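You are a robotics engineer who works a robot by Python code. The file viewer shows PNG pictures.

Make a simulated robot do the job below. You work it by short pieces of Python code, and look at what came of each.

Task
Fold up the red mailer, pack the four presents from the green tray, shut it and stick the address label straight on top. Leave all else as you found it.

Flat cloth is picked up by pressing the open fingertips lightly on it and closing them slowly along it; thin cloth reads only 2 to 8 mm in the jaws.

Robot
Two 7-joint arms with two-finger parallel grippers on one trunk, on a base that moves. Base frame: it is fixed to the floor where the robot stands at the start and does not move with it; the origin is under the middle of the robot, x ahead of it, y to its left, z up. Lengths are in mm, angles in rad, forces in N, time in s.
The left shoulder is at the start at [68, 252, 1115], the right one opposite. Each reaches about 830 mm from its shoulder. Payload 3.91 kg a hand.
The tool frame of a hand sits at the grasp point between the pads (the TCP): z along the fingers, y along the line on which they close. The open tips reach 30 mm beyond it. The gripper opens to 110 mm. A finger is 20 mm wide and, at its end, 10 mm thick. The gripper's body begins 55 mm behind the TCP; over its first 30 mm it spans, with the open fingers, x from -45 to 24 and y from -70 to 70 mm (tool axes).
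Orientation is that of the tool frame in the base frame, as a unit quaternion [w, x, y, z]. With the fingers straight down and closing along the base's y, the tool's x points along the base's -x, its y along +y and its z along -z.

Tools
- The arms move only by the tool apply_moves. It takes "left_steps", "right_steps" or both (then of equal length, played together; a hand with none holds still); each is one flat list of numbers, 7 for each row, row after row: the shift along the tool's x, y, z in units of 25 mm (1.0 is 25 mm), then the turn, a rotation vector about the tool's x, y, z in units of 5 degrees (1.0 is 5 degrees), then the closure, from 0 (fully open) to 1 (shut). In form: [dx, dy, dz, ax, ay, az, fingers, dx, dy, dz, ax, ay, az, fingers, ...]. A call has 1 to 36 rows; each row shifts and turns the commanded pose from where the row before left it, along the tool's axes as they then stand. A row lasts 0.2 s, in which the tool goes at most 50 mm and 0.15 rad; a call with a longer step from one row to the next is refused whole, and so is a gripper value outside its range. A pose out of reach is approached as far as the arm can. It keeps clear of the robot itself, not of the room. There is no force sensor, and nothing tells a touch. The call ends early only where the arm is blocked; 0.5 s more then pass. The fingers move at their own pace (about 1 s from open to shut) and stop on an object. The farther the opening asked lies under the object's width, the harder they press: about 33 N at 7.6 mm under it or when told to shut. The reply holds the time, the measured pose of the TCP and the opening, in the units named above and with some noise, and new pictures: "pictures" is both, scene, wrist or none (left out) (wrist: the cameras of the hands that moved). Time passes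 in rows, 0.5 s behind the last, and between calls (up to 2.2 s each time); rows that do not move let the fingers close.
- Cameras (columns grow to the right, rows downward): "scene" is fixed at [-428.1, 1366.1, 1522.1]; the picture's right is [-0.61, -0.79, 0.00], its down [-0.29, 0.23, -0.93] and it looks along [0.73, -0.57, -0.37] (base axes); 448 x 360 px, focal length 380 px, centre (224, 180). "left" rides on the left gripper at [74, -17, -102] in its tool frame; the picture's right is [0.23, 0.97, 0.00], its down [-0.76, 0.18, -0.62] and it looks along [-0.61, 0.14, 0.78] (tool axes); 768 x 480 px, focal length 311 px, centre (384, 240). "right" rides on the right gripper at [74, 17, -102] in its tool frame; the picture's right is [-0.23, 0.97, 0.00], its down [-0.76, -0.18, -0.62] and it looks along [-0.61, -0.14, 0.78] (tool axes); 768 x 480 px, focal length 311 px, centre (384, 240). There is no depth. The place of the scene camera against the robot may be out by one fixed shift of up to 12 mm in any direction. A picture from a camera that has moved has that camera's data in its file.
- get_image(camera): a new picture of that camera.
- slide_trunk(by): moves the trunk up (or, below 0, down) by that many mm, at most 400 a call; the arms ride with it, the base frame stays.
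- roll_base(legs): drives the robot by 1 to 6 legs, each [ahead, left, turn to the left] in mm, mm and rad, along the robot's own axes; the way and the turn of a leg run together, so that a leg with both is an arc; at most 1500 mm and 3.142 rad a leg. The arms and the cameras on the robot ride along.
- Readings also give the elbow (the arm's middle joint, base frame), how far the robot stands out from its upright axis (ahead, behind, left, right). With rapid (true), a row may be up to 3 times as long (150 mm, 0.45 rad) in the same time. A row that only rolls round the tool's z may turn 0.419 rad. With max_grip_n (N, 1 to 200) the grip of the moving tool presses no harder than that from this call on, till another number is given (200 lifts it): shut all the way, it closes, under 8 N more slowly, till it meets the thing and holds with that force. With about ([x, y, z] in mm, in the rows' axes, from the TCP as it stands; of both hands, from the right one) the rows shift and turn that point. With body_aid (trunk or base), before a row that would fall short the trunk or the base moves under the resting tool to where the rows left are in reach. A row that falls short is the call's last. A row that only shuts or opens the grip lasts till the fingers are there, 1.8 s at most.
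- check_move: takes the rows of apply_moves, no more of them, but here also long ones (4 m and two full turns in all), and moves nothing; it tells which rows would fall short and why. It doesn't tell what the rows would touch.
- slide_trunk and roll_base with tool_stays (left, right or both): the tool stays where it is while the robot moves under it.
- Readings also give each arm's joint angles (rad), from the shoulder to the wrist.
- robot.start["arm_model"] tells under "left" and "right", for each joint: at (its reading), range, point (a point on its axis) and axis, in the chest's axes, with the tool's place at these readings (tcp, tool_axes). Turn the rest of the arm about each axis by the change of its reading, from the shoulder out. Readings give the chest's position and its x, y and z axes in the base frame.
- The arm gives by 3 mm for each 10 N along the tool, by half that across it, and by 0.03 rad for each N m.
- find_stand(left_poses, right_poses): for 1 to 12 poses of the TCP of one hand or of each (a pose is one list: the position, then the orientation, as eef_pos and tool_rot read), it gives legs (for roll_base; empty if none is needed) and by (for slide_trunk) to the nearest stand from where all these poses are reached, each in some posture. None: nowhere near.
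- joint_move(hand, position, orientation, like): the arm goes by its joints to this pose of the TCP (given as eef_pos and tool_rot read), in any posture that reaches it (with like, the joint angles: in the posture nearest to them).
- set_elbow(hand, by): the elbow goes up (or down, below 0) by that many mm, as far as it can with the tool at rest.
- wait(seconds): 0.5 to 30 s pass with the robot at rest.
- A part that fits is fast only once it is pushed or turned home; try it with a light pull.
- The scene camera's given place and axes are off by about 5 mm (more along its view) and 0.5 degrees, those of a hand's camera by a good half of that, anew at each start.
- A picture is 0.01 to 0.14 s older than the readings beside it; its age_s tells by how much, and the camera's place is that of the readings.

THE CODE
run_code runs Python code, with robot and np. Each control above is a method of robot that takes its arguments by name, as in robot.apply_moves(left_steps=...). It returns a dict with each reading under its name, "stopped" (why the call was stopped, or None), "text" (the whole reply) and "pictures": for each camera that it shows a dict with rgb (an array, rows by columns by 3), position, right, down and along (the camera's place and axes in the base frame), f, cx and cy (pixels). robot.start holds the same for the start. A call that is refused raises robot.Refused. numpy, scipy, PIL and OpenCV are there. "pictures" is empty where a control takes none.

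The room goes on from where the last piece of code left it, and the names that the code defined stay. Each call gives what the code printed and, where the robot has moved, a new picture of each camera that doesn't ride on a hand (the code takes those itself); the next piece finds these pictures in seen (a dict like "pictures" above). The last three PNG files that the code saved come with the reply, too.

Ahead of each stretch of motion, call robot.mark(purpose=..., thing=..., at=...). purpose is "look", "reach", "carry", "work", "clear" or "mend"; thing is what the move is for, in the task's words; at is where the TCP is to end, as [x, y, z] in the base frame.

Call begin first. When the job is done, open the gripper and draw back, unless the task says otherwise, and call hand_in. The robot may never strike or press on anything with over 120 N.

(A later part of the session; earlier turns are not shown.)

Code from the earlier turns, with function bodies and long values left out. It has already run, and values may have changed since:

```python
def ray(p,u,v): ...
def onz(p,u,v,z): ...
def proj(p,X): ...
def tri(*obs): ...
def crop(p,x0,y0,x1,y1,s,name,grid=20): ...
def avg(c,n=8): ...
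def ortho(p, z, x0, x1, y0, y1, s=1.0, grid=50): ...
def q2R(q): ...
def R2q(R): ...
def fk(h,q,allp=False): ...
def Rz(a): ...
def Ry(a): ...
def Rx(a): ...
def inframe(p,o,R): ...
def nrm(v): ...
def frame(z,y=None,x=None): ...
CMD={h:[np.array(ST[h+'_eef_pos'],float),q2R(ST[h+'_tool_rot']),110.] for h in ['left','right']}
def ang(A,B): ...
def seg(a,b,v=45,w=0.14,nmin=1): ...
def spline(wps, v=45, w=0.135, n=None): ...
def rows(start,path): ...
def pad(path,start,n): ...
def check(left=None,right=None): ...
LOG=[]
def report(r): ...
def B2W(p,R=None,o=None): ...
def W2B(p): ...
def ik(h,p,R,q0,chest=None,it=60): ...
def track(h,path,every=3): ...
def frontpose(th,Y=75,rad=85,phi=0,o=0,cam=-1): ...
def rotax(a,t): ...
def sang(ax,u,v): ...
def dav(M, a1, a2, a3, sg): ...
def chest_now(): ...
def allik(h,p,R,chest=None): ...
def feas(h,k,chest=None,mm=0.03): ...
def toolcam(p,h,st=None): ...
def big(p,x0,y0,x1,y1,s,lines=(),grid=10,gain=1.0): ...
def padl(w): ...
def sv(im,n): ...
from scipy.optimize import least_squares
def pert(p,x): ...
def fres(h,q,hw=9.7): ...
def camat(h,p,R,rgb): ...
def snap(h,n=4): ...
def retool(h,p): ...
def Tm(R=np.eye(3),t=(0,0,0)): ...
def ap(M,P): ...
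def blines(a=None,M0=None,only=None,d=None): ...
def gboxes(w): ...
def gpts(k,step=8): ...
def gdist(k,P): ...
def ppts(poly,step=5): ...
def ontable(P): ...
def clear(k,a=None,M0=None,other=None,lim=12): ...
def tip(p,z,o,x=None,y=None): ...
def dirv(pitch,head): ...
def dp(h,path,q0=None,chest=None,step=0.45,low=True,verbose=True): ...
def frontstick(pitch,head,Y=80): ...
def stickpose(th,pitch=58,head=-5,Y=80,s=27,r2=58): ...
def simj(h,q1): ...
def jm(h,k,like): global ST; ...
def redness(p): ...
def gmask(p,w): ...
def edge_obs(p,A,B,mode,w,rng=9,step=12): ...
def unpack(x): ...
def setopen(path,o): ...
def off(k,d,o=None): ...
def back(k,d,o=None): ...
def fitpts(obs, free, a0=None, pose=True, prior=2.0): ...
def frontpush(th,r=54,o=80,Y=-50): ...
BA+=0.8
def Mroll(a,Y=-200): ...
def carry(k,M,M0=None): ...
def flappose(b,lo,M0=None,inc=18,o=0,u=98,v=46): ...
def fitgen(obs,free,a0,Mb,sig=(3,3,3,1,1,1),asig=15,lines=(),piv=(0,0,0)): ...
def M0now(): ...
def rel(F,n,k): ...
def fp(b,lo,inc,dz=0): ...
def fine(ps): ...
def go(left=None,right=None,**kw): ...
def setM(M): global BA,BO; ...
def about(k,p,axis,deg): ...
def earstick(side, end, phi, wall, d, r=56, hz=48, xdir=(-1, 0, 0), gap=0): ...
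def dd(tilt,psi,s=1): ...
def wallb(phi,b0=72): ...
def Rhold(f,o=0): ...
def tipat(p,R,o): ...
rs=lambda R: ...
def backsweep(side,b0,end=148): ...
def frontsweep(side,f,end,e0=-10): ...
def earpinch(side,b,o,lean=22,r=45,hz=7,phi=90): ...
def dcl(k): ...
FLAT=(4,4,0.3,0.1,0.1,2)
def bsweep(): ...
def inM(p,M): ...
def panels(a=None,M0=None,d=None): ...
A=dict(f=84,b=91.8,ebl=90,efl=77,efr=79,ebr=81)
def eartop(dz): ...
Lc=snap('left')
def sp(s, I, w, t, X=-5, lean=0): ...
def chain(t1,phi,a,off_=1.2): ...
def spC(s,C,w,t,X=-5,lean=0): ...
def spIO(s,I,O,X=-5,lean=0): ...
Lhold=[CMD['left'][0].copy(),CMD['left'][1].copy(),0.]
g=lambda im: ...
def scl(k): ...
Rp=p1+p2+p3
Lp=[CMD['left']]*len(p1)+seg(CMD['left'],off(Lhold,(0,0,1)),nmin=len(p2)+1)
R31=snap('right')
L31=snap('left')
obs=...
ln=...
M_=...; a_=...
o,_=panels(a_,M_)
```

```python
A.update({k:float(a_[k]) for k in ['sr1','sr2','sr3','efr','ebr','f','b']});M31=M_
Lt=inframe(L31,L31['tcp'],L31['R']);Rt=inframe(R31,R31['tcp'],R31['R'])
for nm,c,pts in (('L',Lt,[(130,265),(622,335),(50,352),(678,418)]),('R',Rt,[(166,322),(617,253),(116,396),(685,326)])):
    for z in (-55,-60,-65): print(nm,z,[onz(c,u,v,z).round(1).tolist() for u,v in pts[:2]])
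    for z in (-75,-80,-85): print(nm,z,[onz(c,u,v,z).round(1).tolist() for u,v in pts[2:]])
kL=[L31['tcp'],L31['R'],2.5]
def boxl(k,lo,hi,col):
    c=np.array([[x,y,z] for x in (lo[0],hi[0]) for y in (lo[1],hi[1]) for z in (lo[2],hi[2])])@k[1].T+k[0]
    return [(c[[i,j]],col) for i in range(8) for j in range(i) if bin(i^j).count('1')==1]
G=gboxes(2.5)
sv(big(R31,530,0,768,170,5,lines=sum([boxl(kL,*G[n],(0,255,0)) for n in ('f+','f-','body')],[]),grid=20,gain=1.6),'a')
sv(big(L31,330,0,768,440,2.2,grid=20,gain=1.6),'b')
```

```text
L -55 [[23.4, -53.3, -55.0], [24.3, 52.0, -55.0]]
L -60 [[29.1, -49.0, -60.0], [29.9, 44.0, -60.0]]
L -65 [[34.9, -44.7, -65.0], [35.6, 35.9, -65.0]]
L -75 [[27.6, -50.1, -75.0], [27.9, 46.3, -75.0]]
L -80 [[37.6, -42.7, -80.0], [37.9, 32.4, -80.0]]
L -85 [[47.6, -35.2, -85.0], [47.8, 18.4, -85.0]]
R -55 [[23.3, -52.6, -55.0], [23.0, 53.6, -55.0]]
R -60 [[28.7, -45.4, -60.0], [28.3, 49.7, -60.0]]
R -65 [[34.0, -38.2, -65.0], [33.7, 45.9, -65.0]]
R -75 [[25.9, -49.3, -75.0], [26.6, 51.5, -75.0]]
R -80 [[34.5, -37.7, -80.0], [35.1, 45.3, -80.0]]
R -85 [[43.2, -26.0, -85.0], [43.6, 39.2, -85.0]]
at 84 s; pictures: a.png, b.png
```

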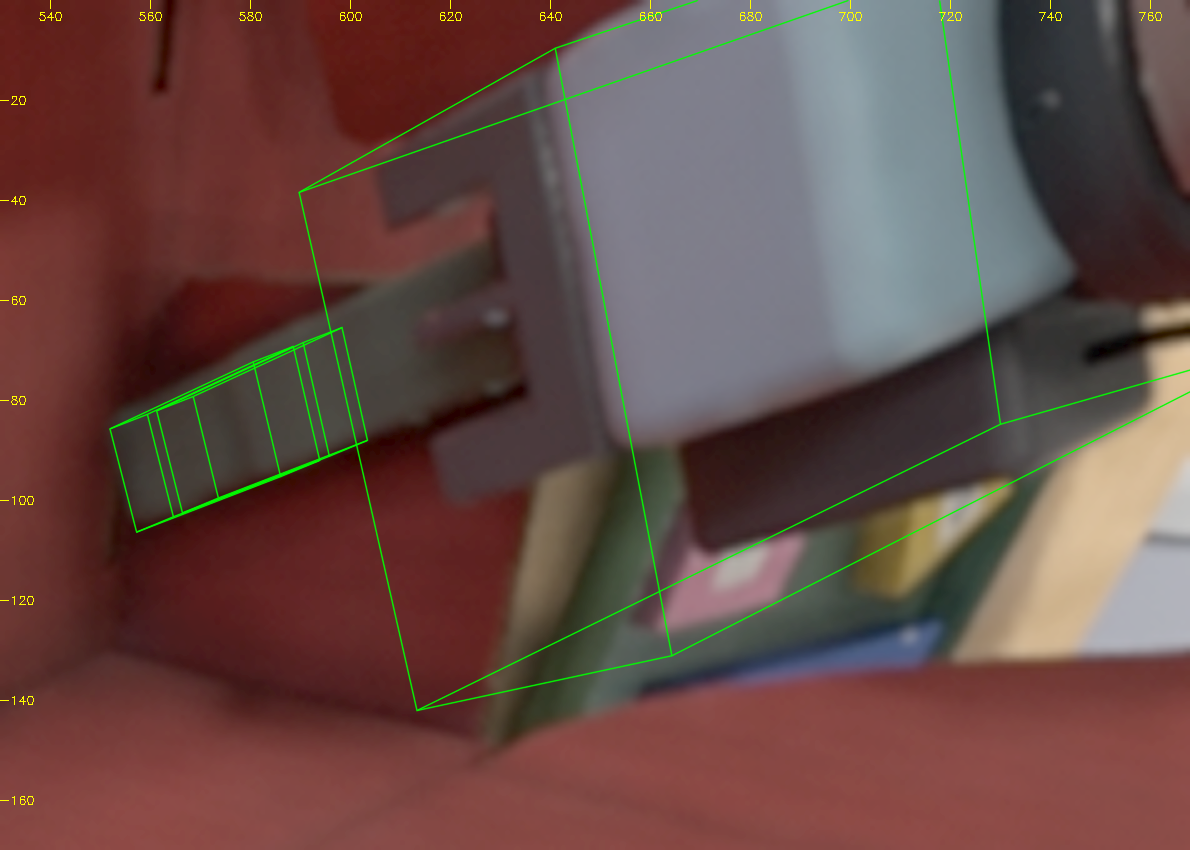

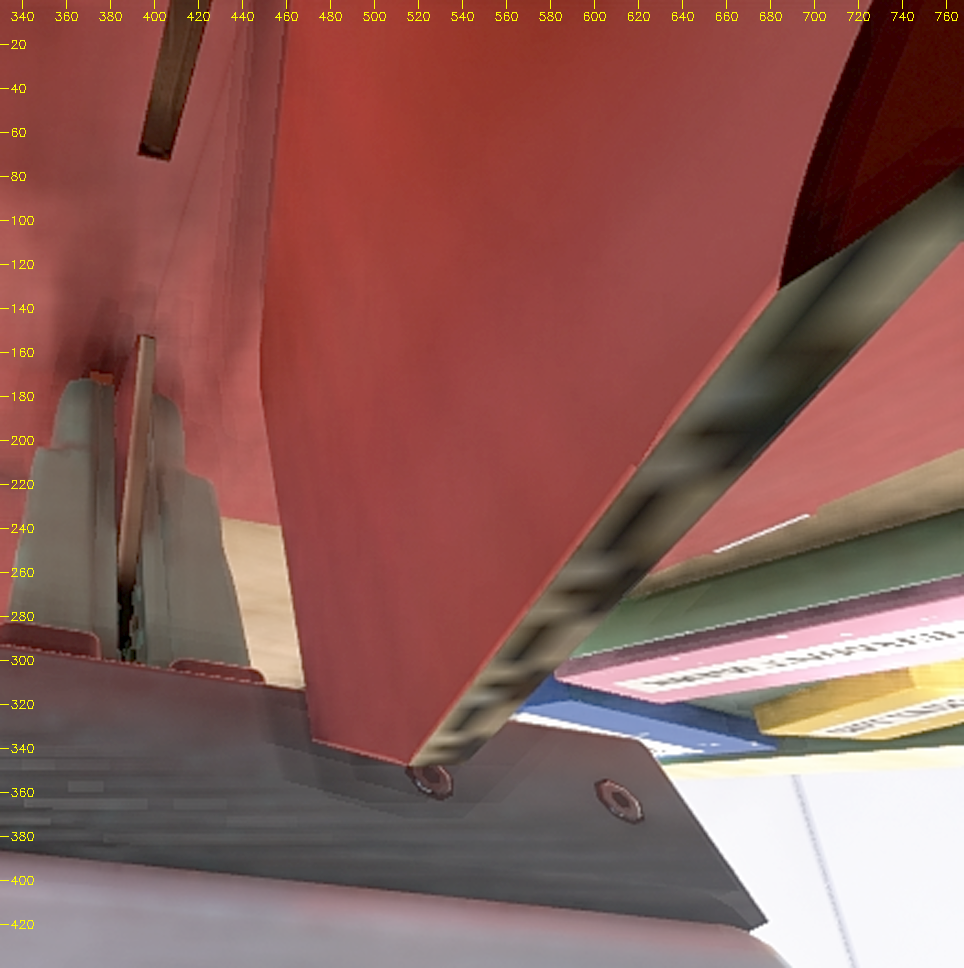

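```python
ML=M0now()@Tm(t=(1,1,0))
def earfit(p,lines,a0):
    def res(x):
        _,F=panels(dict(a0,f=x[0],efl=x[1]),ML);r=[]
        for xa,xb,uv in lines:
            Aa,B=[ap(F['efl'],[k[0],k[1],1.2]) for k in (xa,xb)];o,dr=ray(p,*uv);r.append(310*float(nrm(np.cross(Aa-o,B-o))@dr))
        return r
    s=least_squares(res,[76,77]);print(s.x.round(1),s.fun.round(1));return dict(a0,f=s.x[0],efl=s.x[1])
a1=earfit(L31,[((-7,72),(-61,72),(449,175)),((-7,72),(-61,72),(468,310)),((-61,72),(-70.5,53),(520,343)),((-61,72),(-70.5,53),(610,222))],A)
a2=earfit(Lc,[((-7,72),(-61,72),(445,150)),((-7,72),(-61,72),(450,300)),((-61,72),(-70.5,53),(470,318)),((-61,72),(-70.5,53),(520,225))],A)
for p,a in ((L31,a1),(Lc,a2)):
    o,_=panels(a,ML);print(((o['efl']-p['tcp'])@p['R']).round().tolist())
sv(np.hstack([big(p,330,0,768,440,1.6,lines=blines(a,ML,only=['efl','ebl']),grid=20,gain=1.6) for p,a in ((L31,a1),(Lc,a2))]),'b')
```

```text
[72.3 71.3] [  14.3   25.4   -9.3 -117.2]
[99.1 64. ] [ 28.9  19.4  -7.7 -33.1]
[[101.0, -5.0, -17.0], [38.0, 19.0, -8.0], [34.0, 21.0, -11.0], [25.0, 20.0, -64.0], [42.0, 13.0, -76.0], [49.0, 10.0, -81.0], [90.0, -6.0, -89.0]]
[[98.0, -7.0, -16.0], [49.0, 25.0, 19.0], [44.0, 27.0, 18.0], [13.0, 28.0, -26.0], [21.0, 19.0, -44.0], [26.0, 15.0, -51.0], [56.0, -6.0, -76.0]]
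at 84 s; pictures: b.png
```

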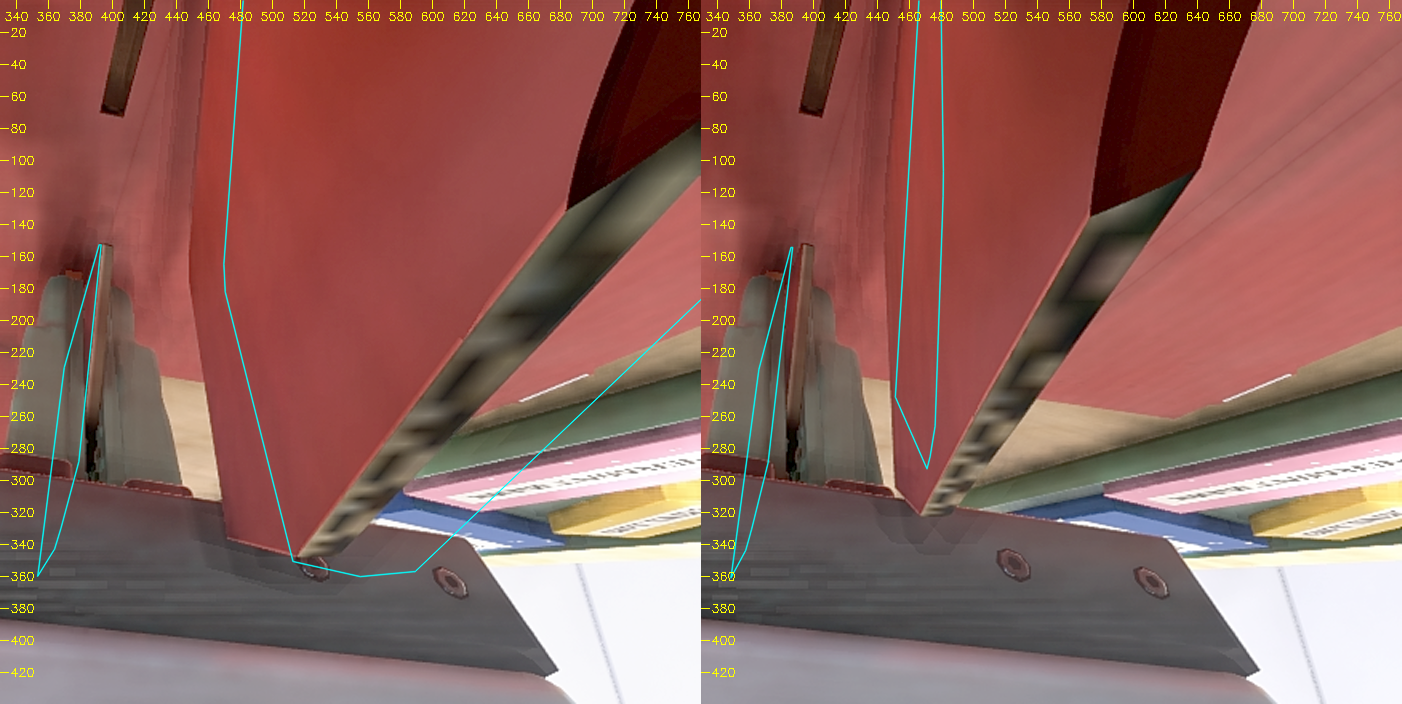

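```python
def earfit2(p,pts,lines,a0):
    def res(x):
        _,F=panels(dict(a0,f=x[0],efl=x[1]),ML@Tm(t=(x[2],x[3],0)));r=[]
        for xy,uv in pts: r+=list(proj(p,ap(F['efl'],[xy[0],xy[1],1.2]))-uv)
        for xa,xb,uv in lines:
            Aa,B=[ap(F['efl'],[k[0],k[1],1.2]) for k in (xa,xb)];o,dr=ray(p,*uv);r.append(310*float(nrm(np.cross(Aa-o,B-o))@dr))
        return np.r_[r,x[2:]*2]
    s=least_squares(res,[76,77,0,0]);print(s.x.round(1),s.fun.round(1));a=dict(a0,f=s.x[0],efl=s.x[1]);M=ML@Tm(t=(s.x[2],s.x[3],0))
    o,_=panels(a,M);print(((o['efl']-p['tcp'])@p['R']).round().tolist());return a,M
r1=earfit2(L31,[((-61,72),(472,337)),((-73.8,44),(517,348)),((-7,72),(449,175))],[((-73.8,44),(-76.5,0),(683,131))],A)
r2=earfit2(Lc,[((-73.8,44),(468,322))],[((-73.8,44),(-76.5,0),(573,135)),((-7,72),(-61,72),(445,200))],A)
sv(np.hstack([big(p,330,0,768,440,1.6,lines=blines(*a,only=['efl']),grid=20,gain=1.6) for p,a in ((L31,r1),(Lc,r2))]),'b')
```

```text
[75.8 74.  -0.  -1.3] [ 0.1  0.4 -1.2 -0.2  1.3  0.4 -0.9 -0.1 -2.7]
[[100.0, -6.0, -17.0], [37.0, 15.0, -4.0], [33.0, 16.0, -6.0], [21.0, 16.0, -59.0], [37.0, 10.0, -72.0], [45.0, 7.0, -77.0], [85.0, -7.0, -88.0]]
[85.4 73.9 -0.9  0.3] [-1.9  1.8 -0.2  2.3 -1.8  0.6]
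[[100.0, -6.0, -17.0], [40.0, 15.0, 7.0], [35.0, 16.0, 5.0], [15.0, 16.0, -45.0], [28.0, 10.0, -61.0], [35.0, 7.0, -67.0], [73.0, -7.0, -85.0]]
at 84 s; pictures: b.png
```

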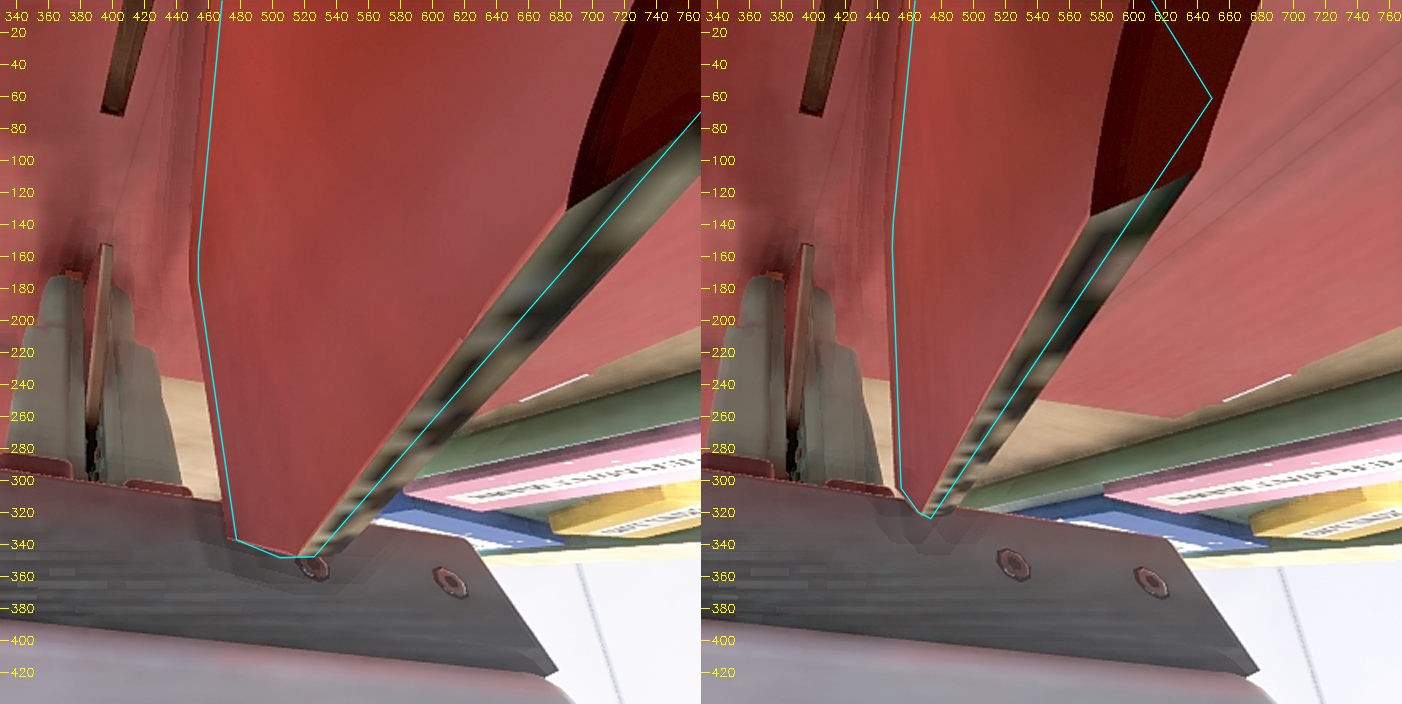

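```python
MR=M0now()@Tm(t=(-2.4,0.3,0))
def leanpose(p,lam,w,M):
    l=np.radians(lam);return carry(tip(p,[np.sin(l),0,-np.cos(l)],w,x=[-1,0,0]),M)
def Lt_(deg,dz=5): 
    return about(off(Lhold,(0,0,dz)),B2W((76.2,0,0)),Rz(BA)@np.array([0,1.,0]),deg)
ka=leanpose((-14,-120,85),12,56,MR);kb=leanpose((-18,-118,30),20,56,MR);kc=leanpose((-16,-117,13),20,56,MR);kd=leanpose((7,-117,6),20,56,MR)
p1=spline([CMD['right'],ka,kb,kc],v=35);p2=seg(kc,kd,nmin=3)
Rp=p1+p2+[kd]*2
Lp=[CMD['left']]*(len(p1)-3)+[Lt_(0),Lt_(3),Lt_(6)]+[Lt_(6)]*3+[Lt_(3.5),Lt_(1.5)]
A['efl']=74
for i,(k,kl) in enumerate(zip(Rp,Lp)):
    f=74 if i<len(p1) else min(88,74+5*(i-len(p1)+1))
    print(i,W2B(k[0]+30*k[1][:,2]).round(),clear(k,dict(A,f=f),MR,other=kl,lim=12))
check(Lp,Rp)
for f in (74,80,85,89):
    o,_=panels(dict(A,f=f,b=84),ML);kk=Lt_(6,6.5);print(f,((o['efl'][3:6]-kk[0])@kk[1]).round().tolist())
```

```text
0 [  -7. -119.   98.] other 135
1 [ -10. -118.   95.] other 132
2 [ -12. -118.   92.] other 127
3 [ -15. -119.   87.] other 116
4 [ -18. -119.   73.] other 107
5 [ -21. -118.   43.] other 100
6 [ -18. -117.   13.] base/fing 10, efr/BODY 5, sr1/fing 8, table/f+ 11, table/f- 11, other 97
7 [ -11. -117.   11.] base/fing 7, efr/BODY 3, sr1/fing 6, table/f+ 9, table/f- 9, other 97
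8 [  -3. -117.    8.] base/fing 5, efr/BODY 3, sr1/fing 3, table/f+ 7, table/f- 7, other 96
9 [   5. -117.    6.] base/fing 3, efr/BODY 3, sr1/fing 1, table/f+ 4, table/f- 4, other 96
10 [   5. -117.    6.] base/fing 3, efr/BODY 3, sr1/fing 1, table/f+ 4, table/f- 4, other 96
11 [   5. -117.    6.] base/fing 3, efr/BODY 3, sr1/fing 1, table/f+ 4, table/f- 4, other 96
every row is in reach
74 [[33.0, 15.0, -55.0], [51.0, 8.0, -66.0], [59.0, 6.0, -70.0]]
80 [[28.0, 15.0, -47.0], [44.0, 9.0, -60.0], [52.0, 6.0, -64.0]]
85 [[24.0, 15.0, -40.0], [39.0, 9.0, -54.0], [46.0, 6.0, -59.0]]
89 [[21.0, 15.0, -34.0], [35.0, 9.0, -49.0], [42.0, 6.0, -55.0]]
at 84 s; pictures: scene
```

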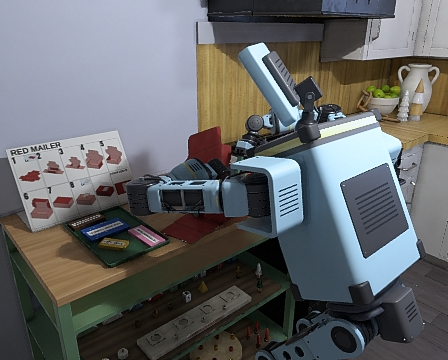

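```python
ka=leanpose((-14,-120,80),13,56,MR);kb=leanpose((-16,-118,35),21.5,56,MR);kc=leanpose((-14,-117,13.5),21.5,56,MR);kd=leanpose((8,-117,5.5),21.5,56,MR)
p1=spline([CMD['right'],ka,kb,kc],v=35);p2=seg(kc,kd,nmin=3)
Rp=p1+p2+[kd]*2
Lp=[CMD['left']]*(len(p1)-4)+[Lt_(0),Lt_(3),Lt_(6),Lt_(6)]+[Lt_(6)]*3+[Lt_(3.5),Lt_(1.5)]
robot.mark(purpose='mend',thing='red mailer: right ears',at=[float(x) for x in kd[0]])
go(Lp,Rp)
A.update(f=88,b=88.5)
R32=snap('right');L32=snap('left')
sv(big(R32,0,0,768,480,1.6,lines=blines(A,MR),grid=50,gain=1.4),'a');sv(big(R32,0,0,768,480,1.6,grid=50,gain=1.4),'b');sv(big(L32,0,0,768,480,1.2,lines=blines(A,ML),grid=50),'c')
```

```text
left [629.7 651.7 885.6] err [ 0.4 -0.2  2.4] rot err [-0.1 -0.4  0.2] open 2.5 q [ 1.88  0.64 -1.57  2.15  0.97 -1.62  1.71] elbow [487.7, 934.8, 1065.3]
right [676.6 418.9 884.8] err [ 0.5 -0.4 -0.3] rot err [-0.1  0.1 -0.2] open 56.0 q [ 2.37  0.47 -2.11  1.98  1.27 -0.99  1.36] elbow [551.6, 126.7, 1195.3]
t 87.1 chest [215.3, 490.0, 1126.6] stopped None
>> left joints allow a turn about the tool's z of: [5.061, -1.571]
>> right joints allow a turn about the tool's z of: [1.745, -4.538]
at 87 s; pictures: scene, a.png, b.png, c.png
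```

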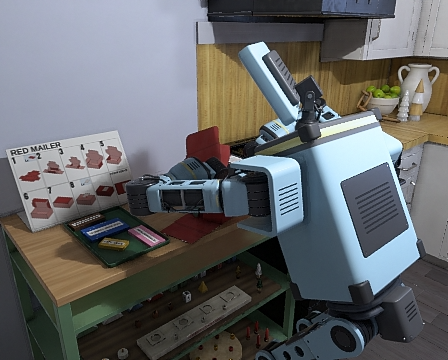

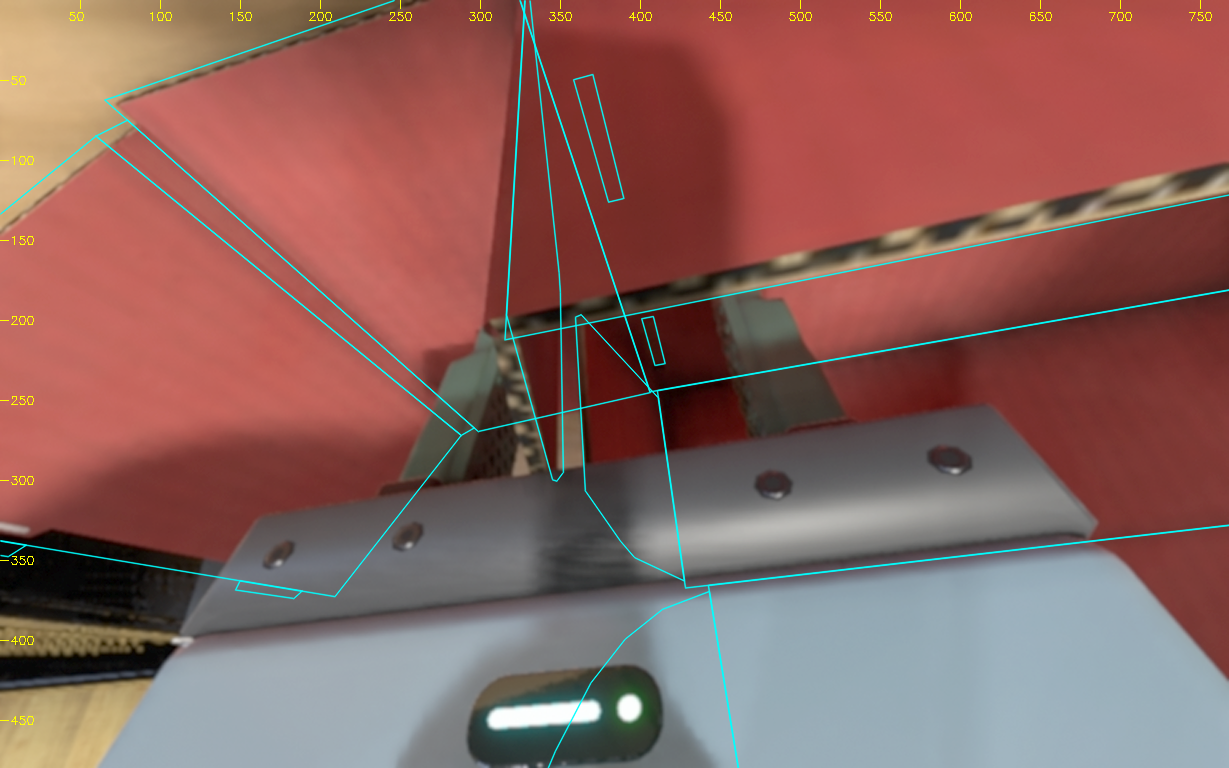

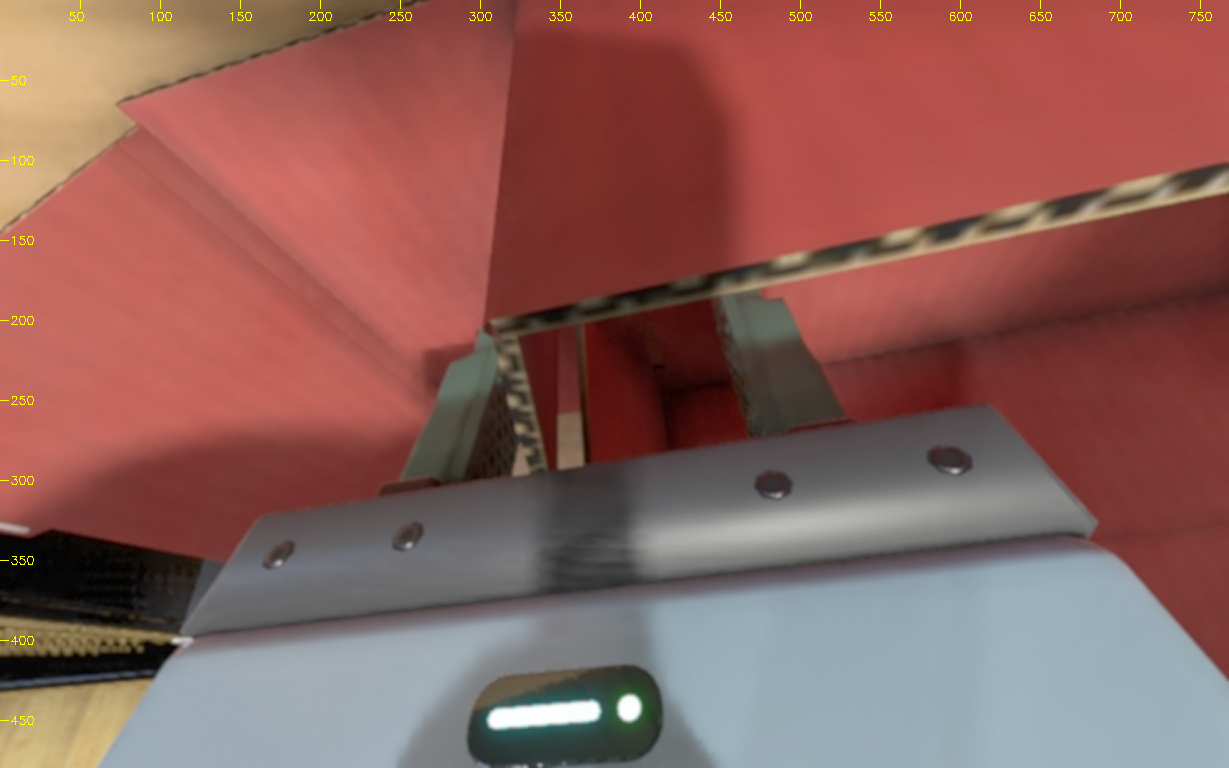

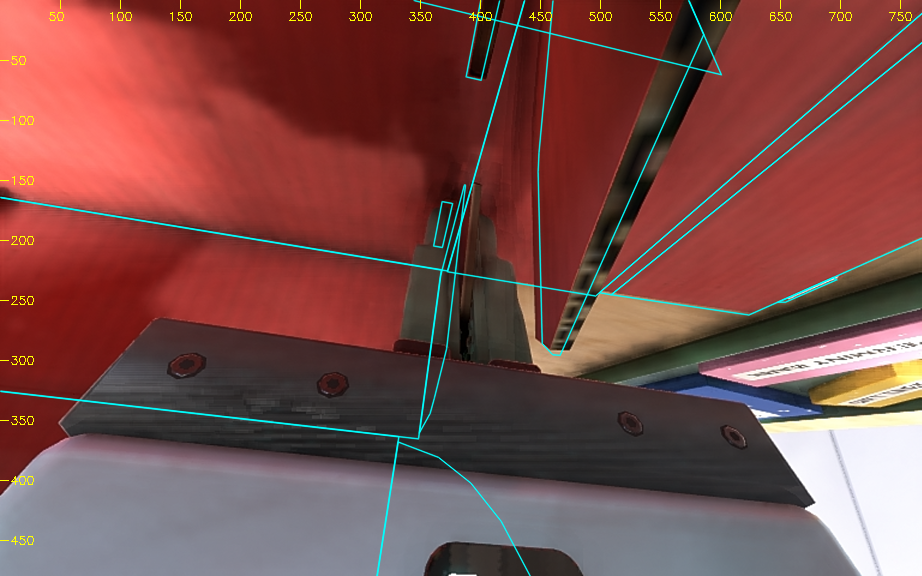

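```python
ke=leanpose((8,-115.5,5.5),21.5,0,MR);kf=leanpose((8,-115.5,-2.0),21.5,0,MR)
Rp=seg(CMD['right'],ke,nmin=3)+[ke]*2+seg(ke,kf,nmin=1)
robot.mark(purpose='reach',thing='red mailer: right ears',at=[float(x) for x in kf[0]])
go(None,Rp)
Rhold=[x.copy() if hasattr(x,'copy') else x for x in CMD['right']]
A.update(efr=90,ebr=90)
R33=snap('right');L33=snap('left')
sv(big(R33,0,0,768,480,1.6,lines=blines(A,MR),grid=50,gain=1.4),'a');sv(big(L33,0,0,768,480,1.2,lines=blines(A,ML),grid=50),'c')
def earfinger(side,end,phi,wall,lam,w,M,r=54,hz=42,gap=0):
    # the outer finger of an open hand (jaws along Y, camera to the front) touches the ear's outer face
    n=('ef' if end=='f' else 'eb')+side;s=1 if side=='l' else -1
    _,F=panels({end:wall,n:phi},np.eye(4));E=F[n];sx=-1 if end=='f' else 1
    c=ap(E,[sx*hz,s*r,-1.2]);nout=-E[:3,2];l=np.radians(lam);R=frame([np.sin(l),0,-np.cos(l)],x=[-1,0,0])
    cor=np.array([[a*hw,b*5,-z] for a in(1,-1) for b in(1,-1) for hw,z in ((10,0),(11.5,(74-hz)/np.cos(l)))])@R.T
    p=c+nout*(gap-(cor@nout).min())-R[:,1]*s*(w/2+5)
    return carry(B2W(p-30*R[:,2],R,w),M)
for end,lam in (('b',26),('f',-3)):
    for phi in (90,120,150,175):
        k=earfinger('l',end,phi,88.3,lam,40,ML);a=dict(A);a['e'+end+'l']=phi
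        print(end,phi,W2B(k[0]+30*k[1][:,2]).round(),clear(k,a,ML,other=Rhold))
```

```text
left [629.7 651.8 885.5] err [ 0.4 -0.1  2.3] rot err [-0.1 -0.4  0.2] open 2.5 q [ 1.88  0.64 -1.57  2.15  0.96 -1.62  1.71] elbow [487.7, 934.8, 1065.3]
right [675.8 421.4 886. ] err [0.1 0.7 8.4] rot err [-0.1  0.1 -0.1] open 2.5 q [ 2.37  0.47 -2.1   1.98  1.27 -1.    1.36] elbow [549.7, 129.2, 1196.9]
t 89.3 chest [214.7, 488.9, 1127.0] stopped None
>> right joints allow a turn about the tool's z of: [1.745, -4.538]
b 90 [25. 97. 44.] efl/fing 11, ebl/fing 1, other 72
b 120 [27. 73. 44.] ebl/fing 1, other 48
b 150 [42. 50. 43.] ebl/fing 2, other 25
b 175 [63. 38. 42.] b/fing 6, ebl/fing 2, other 13
f 90 [-23.  97.  44.] efl/fing 1, other 73
f 120 [-24.  73.  44.] efl/fing 2, other 49
f 150 [-39.  50.  43.] efl/fing 2, other 26
f 175 [-60.  38.  42.] f/fing 6, efl/fing 2, other 16
at 89 s; pictures: scene, a.png, c.png
```

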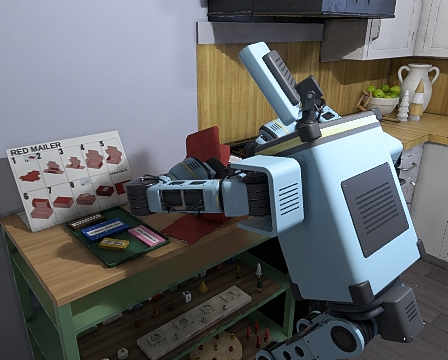

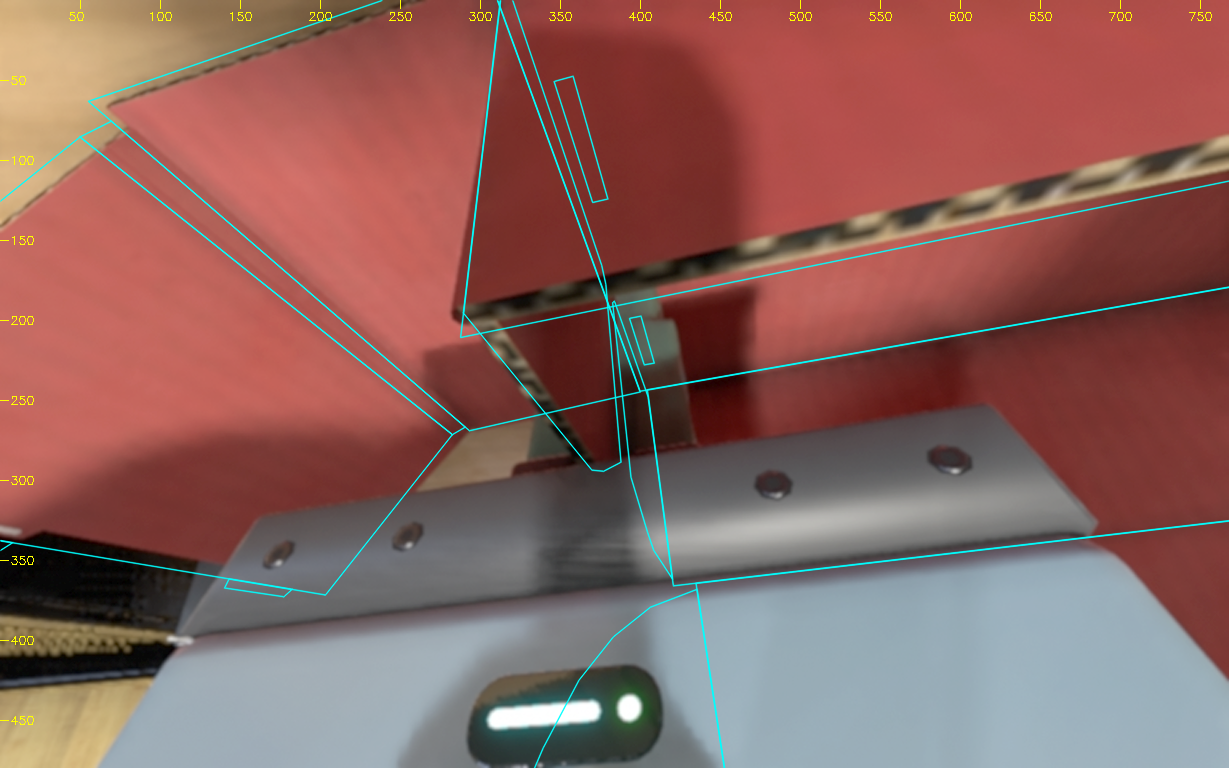

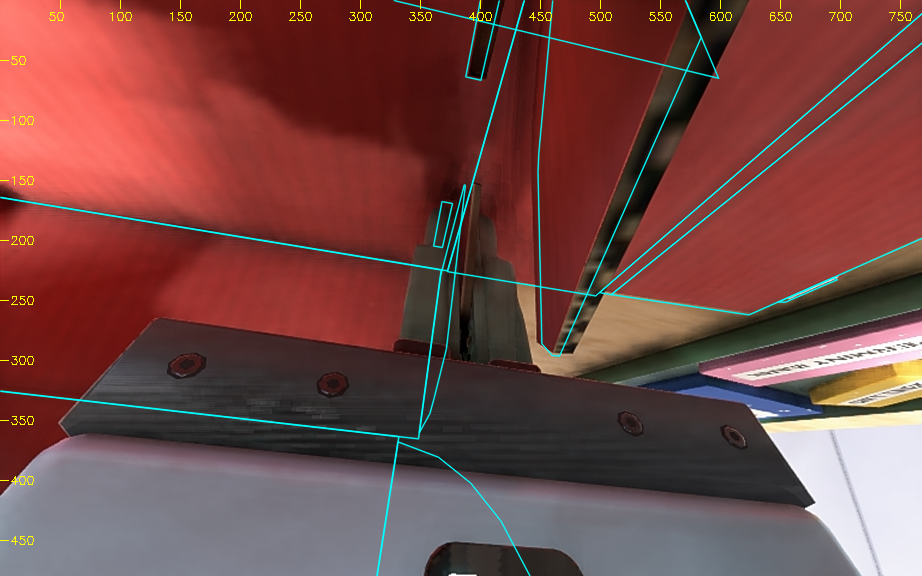

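```python
W=32
ks=[earfinger('l','b',phi,88.5,26,W,ML,r=53) for phi in (105,125,145,162,175)]
k0=off(CMD['left'],(0,0,3),8);k1=off(CMD['left'],(3,0,22),22);k2=off(CMD['left'],(0,-10,38),W)
Lp=[k0]+spline([k0,k1,k2]+ks,v=22)
Lp+=[Lp[-1]]
for k in Lp: print(W2B(k[0]+30*k[1][:,2]).round(),round(k[2]),clear(k,dict(A,ebl=90),ML,other=Rhold,lim=6))
t=check(Lp)
if 'every row' in t:
    robot.mark(purpose='work',thing='red mailer: left back ear',at=[float(x) for x in Lp[-1][0]])
    go(Lp)
    L34=snap('left');R34=snap('right')
    sv(big(L34,0,0,768,480,1.6,lines=blines(dict(A,ebl=175),ML),grid=50,gain=1.4),'a');sv(big(L34,250,60,650,320,3,grid=20,gain=1.8),'b');sv(big(R34,0,0,768,480,1.2,lines=blines(A,MR),grid=50,gain=1.4),'c')
```

```text
[ 33. 119.   7.] 8 base/fing 3, efl/fing 5, efl/BODY 4, ebl/fing 0, sl1/fing 3, table/f+ 5, table/f- 5, other 94
[ 36. 118.  28.] 23 other 95
[ 33. 106.  42.] 32 other 83
[25. 88. 43.] 32 ebl/fing 2, other 63
[31. 68. 43.] 32 other 43
[45. 52. 43.] 32 other 28
[63. 43. 42.] 32 other 18
[63. 43. 42.] 32 other 18
every row is in reach
left [679.3 588.  921.5] err [-1.  -0.4  0.4] rot err [-0.   0.3  0.1] open 32.5 q [ 1.96  0.4  -1.52  1.89  1.04 -1.68  1.71] elbow [530.0, 861.0, 1084.0]
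right [676.1 421.3 885.7] err [0.4 0.6 8.1] rot err [-0.2  0.  -0.2] open 2.5 q [ 2.39  0.46 -2.11  1.98  1.28 -0.99  1.37] elbow [551.0, 130.7, 1196.6]
t 91.1 chest [214.3, 489.7, 1125.7] stopped None
>> left joints allow a turn about the tool's z of: [4.887, -1.571]
at 91 s; pictures: scene, a.png, b.png, c.png
```

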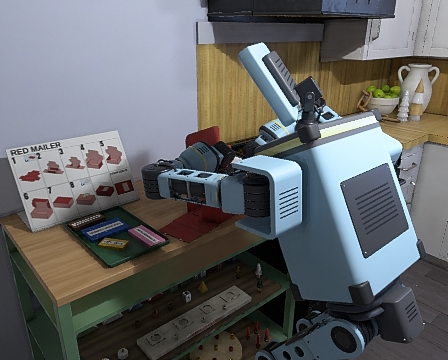

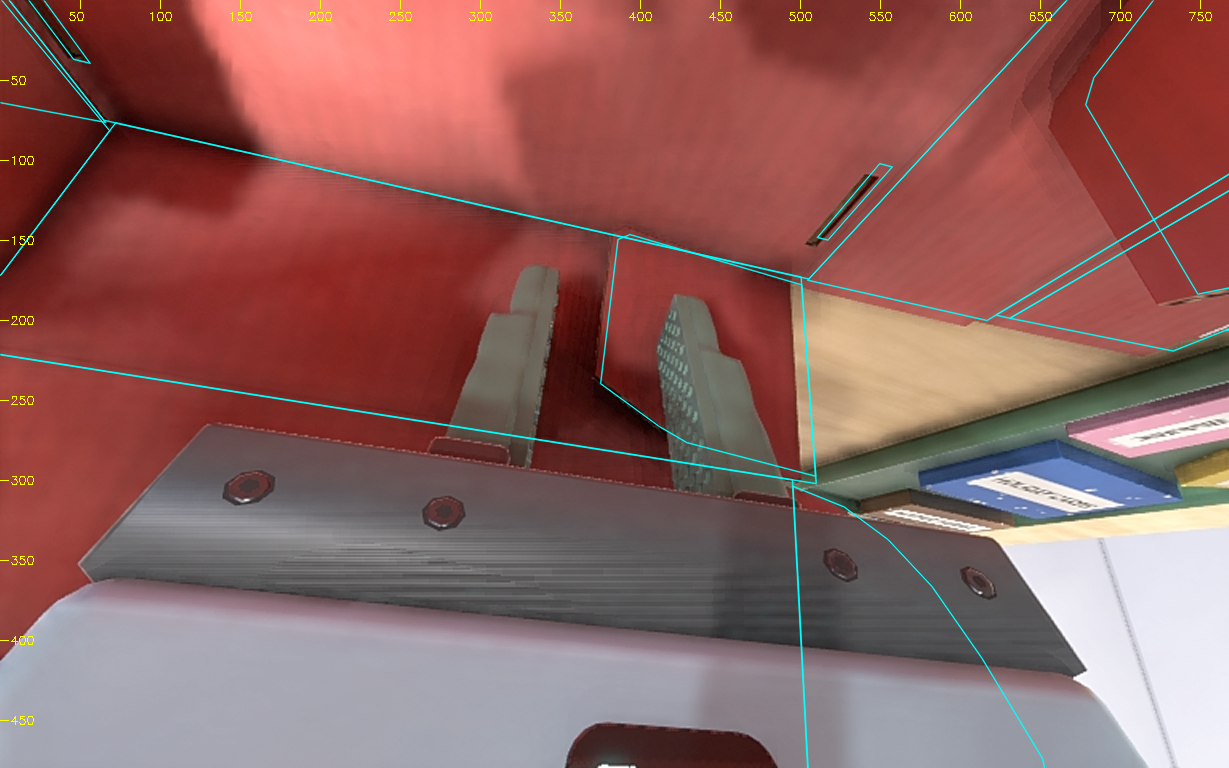

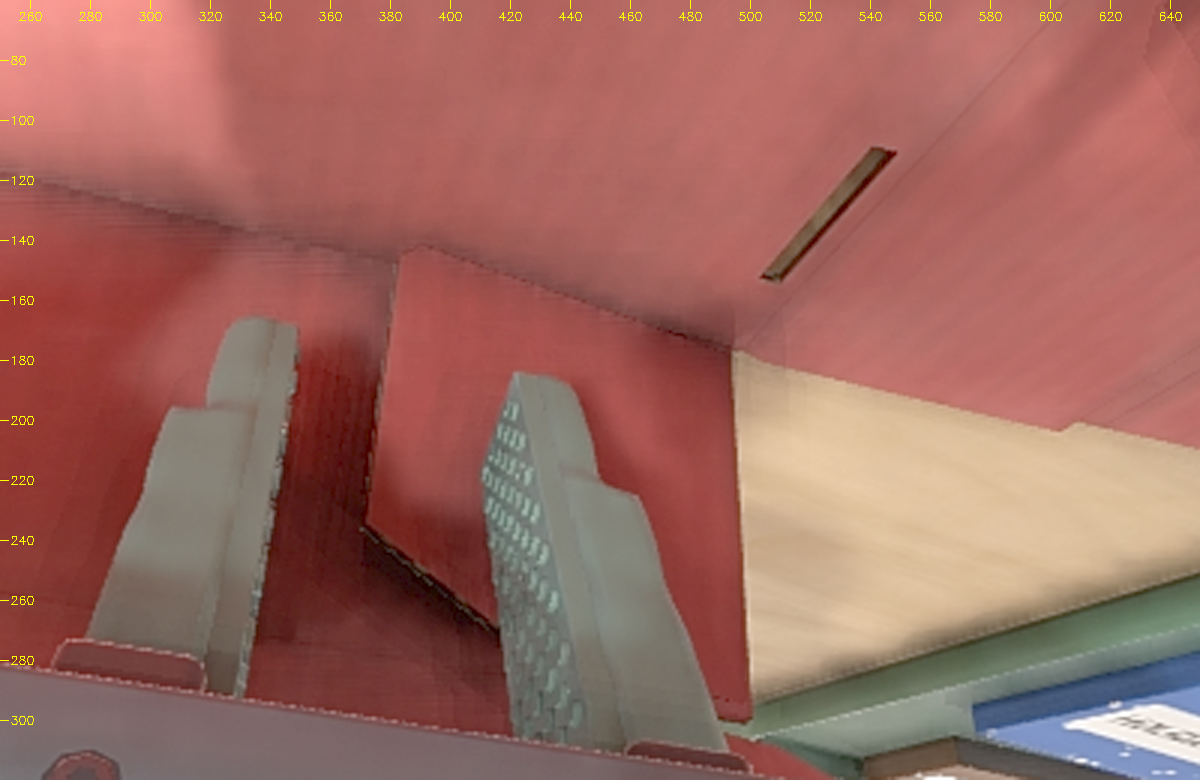

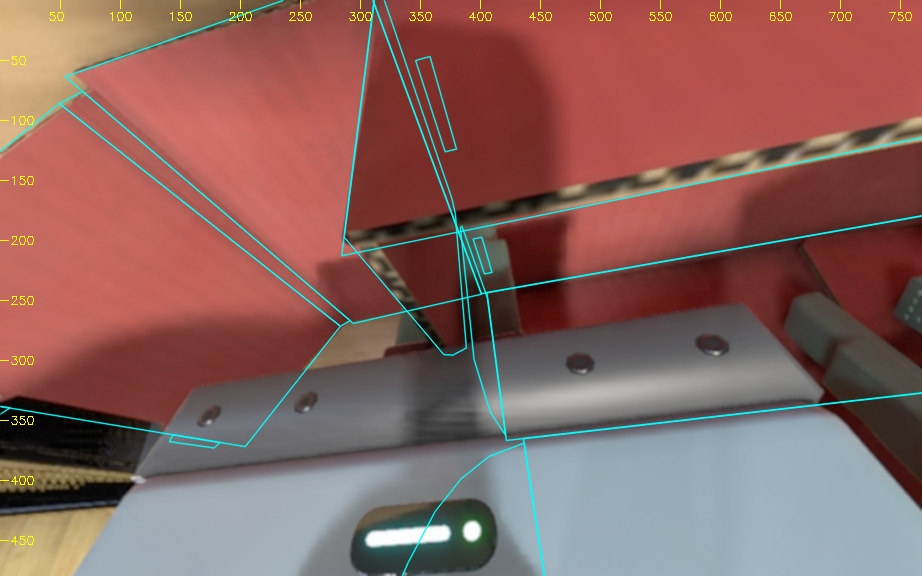

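```python
obs=[(L34,'ebl',(3.5,68),(392,142)),(L34,'ebl',(7,72),(383,147)),(L34,'ebl',(61,72),(372,235)),(L34,'ebl',(76.5,0),(499,300)),(L34,'base',(76.2,118.2),(496,177)),(L34,'base',(25,111),(544.5,110)),(L34,'base',(56,111),(507,152.5)),(L34,'sl1',(77,79),(603,203)),(L34,'base',(76.2,-115),(68,77)),(L34,'sl3',(70.5,77),(712,222))]
ln=[(L34,'base',(76.2,-100),(76.2,100),(260,121)),(L34,'base',(76.2,-100),(76.2,100),(340,138))]
print(panels(A)[1].keys())
a_,M_=fitgen(obs,['ebl','b'],dict(A,ebl=175),ML,sig=FLAT,lines=ln,piv=(0,-115,0))
sv(big(L34,0,0,768,480,1.6,lines=blines(a_,M_),grid=50,gain=1.4),'a')
```

```text
dict_keys(['base', 'f', 'b', 'lid', 'tuck', 'efl', 'ebl', 'dl', 'sl1', 'sl2', 'sl3', 'slotl0', 'tabl0', 'slotl1', 'tabl1', 'efr', 'ebr', 'dr', 'sr1', 'sr2', 'sr3', 'slotr0', 'tabr0', 'slotr1', 'tabr1'])
pose [ 0.5 -1.1 -0.2 -0.2  0.  -1.2] {'ebl': 170.4, 'b': 88.4} res [-0.6  1.3  1.  -1.2  0.8  1.6  0.2 -2.1  0.7  0.4 -1.7 -0.  -2.   0.8
  0.9  0.6 -1.  -1.2  2.4  0.9 -0.3 -2. ]
at 91 s; pictures: a.png
```

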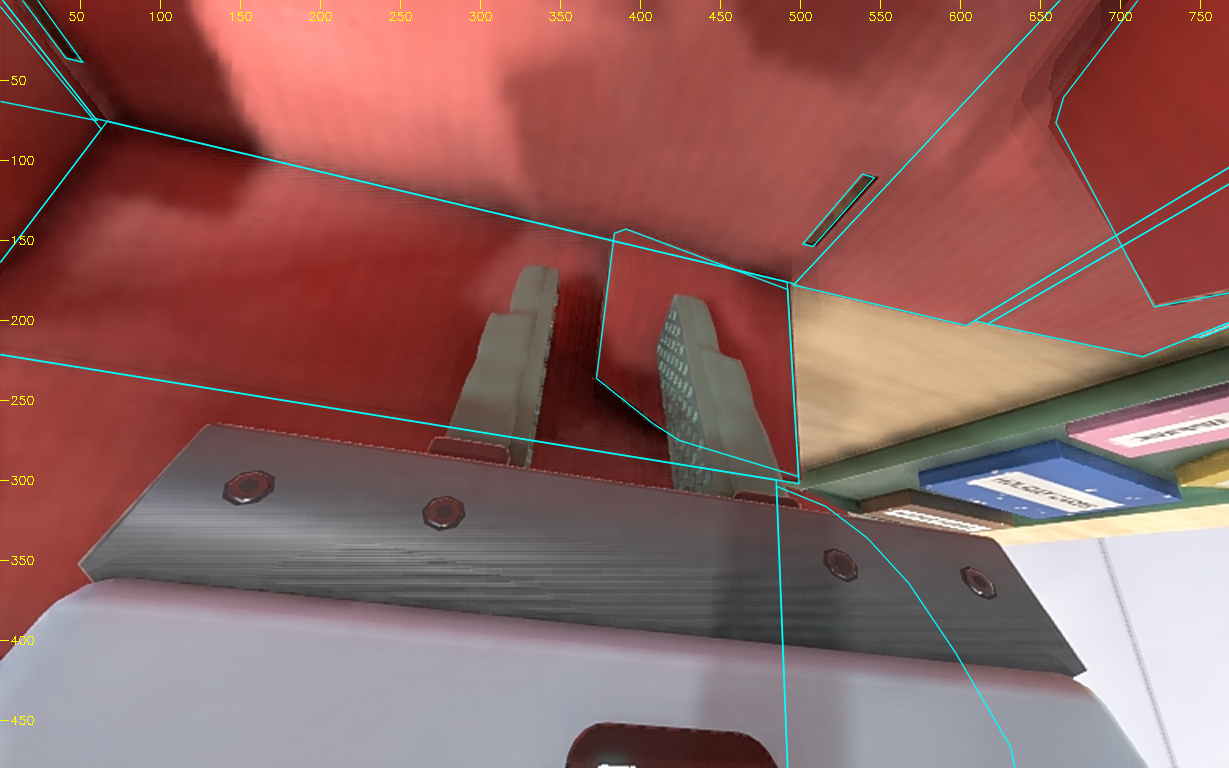

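```python
kA=off(CMD['left'],(4.5,0,0))
def leanL(p,lam,w=W,M=None): return leanpose(p,lam,w,ML if M is None else M)
w1=[kA,leanL((38,60,52),22),leanL((12,105,84),11),leanL((-14,128,88),2),leanL((-22,130,62),-3)]
ks=[earfinger('l','f',phi,87.5,-3,W,ML,r=53) for phi in (85,105,125,145,162,177)]
Lp=[kA,kA]+spline(w1+ks,v=28);Lp+=[Lp[-1]]
for k in Lp: print(W2B(k[0]+30*k[1][:,2]).round(),round(k[2]),clear(k,dict(A,ebl=90),ML,other=Rhold,lim=6))
t=check(Lp)
if 'every row' in t:
    robot.mark(purpose='work',thing='red mailer: left front ear',at=[float(x) for x in Lp[-1][0]])
    go(Lp)
    L35=snap('left');R35=snap('right')
    sv(big(L35,0,0,768,480,1.6,lines=blines(dict(A,efl=175,ebl=88),ML),grid=50,gain=1.4),'a');sv(big(L35,0,0,768,480,1.6,grid=50,gain=1.5),'b')
```

```text
[68. 43. 42.] 32 b/fing 2, other 18
[68. 43. 42.] 32 b/fing 2, other 18
[44. 57. 49.] 32 other 32
[29. 75. 63.] 32 other 55
[20. 96. 79.] 32 other 80
[  2. 117.  86.] 32 other 102
[-16. 130.  83.] 32 other 115
[-21. 129.  57.] 32 other 106
[-25. 106.  44.] 32 efl/fing -3, other 81
[-26.  79.  44.] 32 other 55
[-39.  56.  44.] 32 other 32
[-63.  43.  43.] 32 f/fing 4, other 21
[-63.  43.  43.] 32 f/fing 4, other 21
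every row is in reach
left [575.5 554.4 926.2] err [1.3 0.4 1.9] rot err [ 0.1 -0.1  0.1] open 32.6 q [ 1.9   0.38 -1.39  1.94  1.52 -1.73  1.8 ] elbow [529.5, 856.5, 1067.5]
right [676.2 421.7 886. ] err [0.5 1.  8.4] rot err [0. 0. 0.] open 2.6 q [ 2.38  0.46 -2.11  1.98  1.28 -0.99  1.36] elbow [549.9, 130.3, 1196.2]
t 93.9 chest [214.5, 489.7, 1126.1] stopped None
>> left joints allow a turn about the tool's z of: [4.712, -1.222]
at 94 s; pictures: scene, a.png, b.png
```

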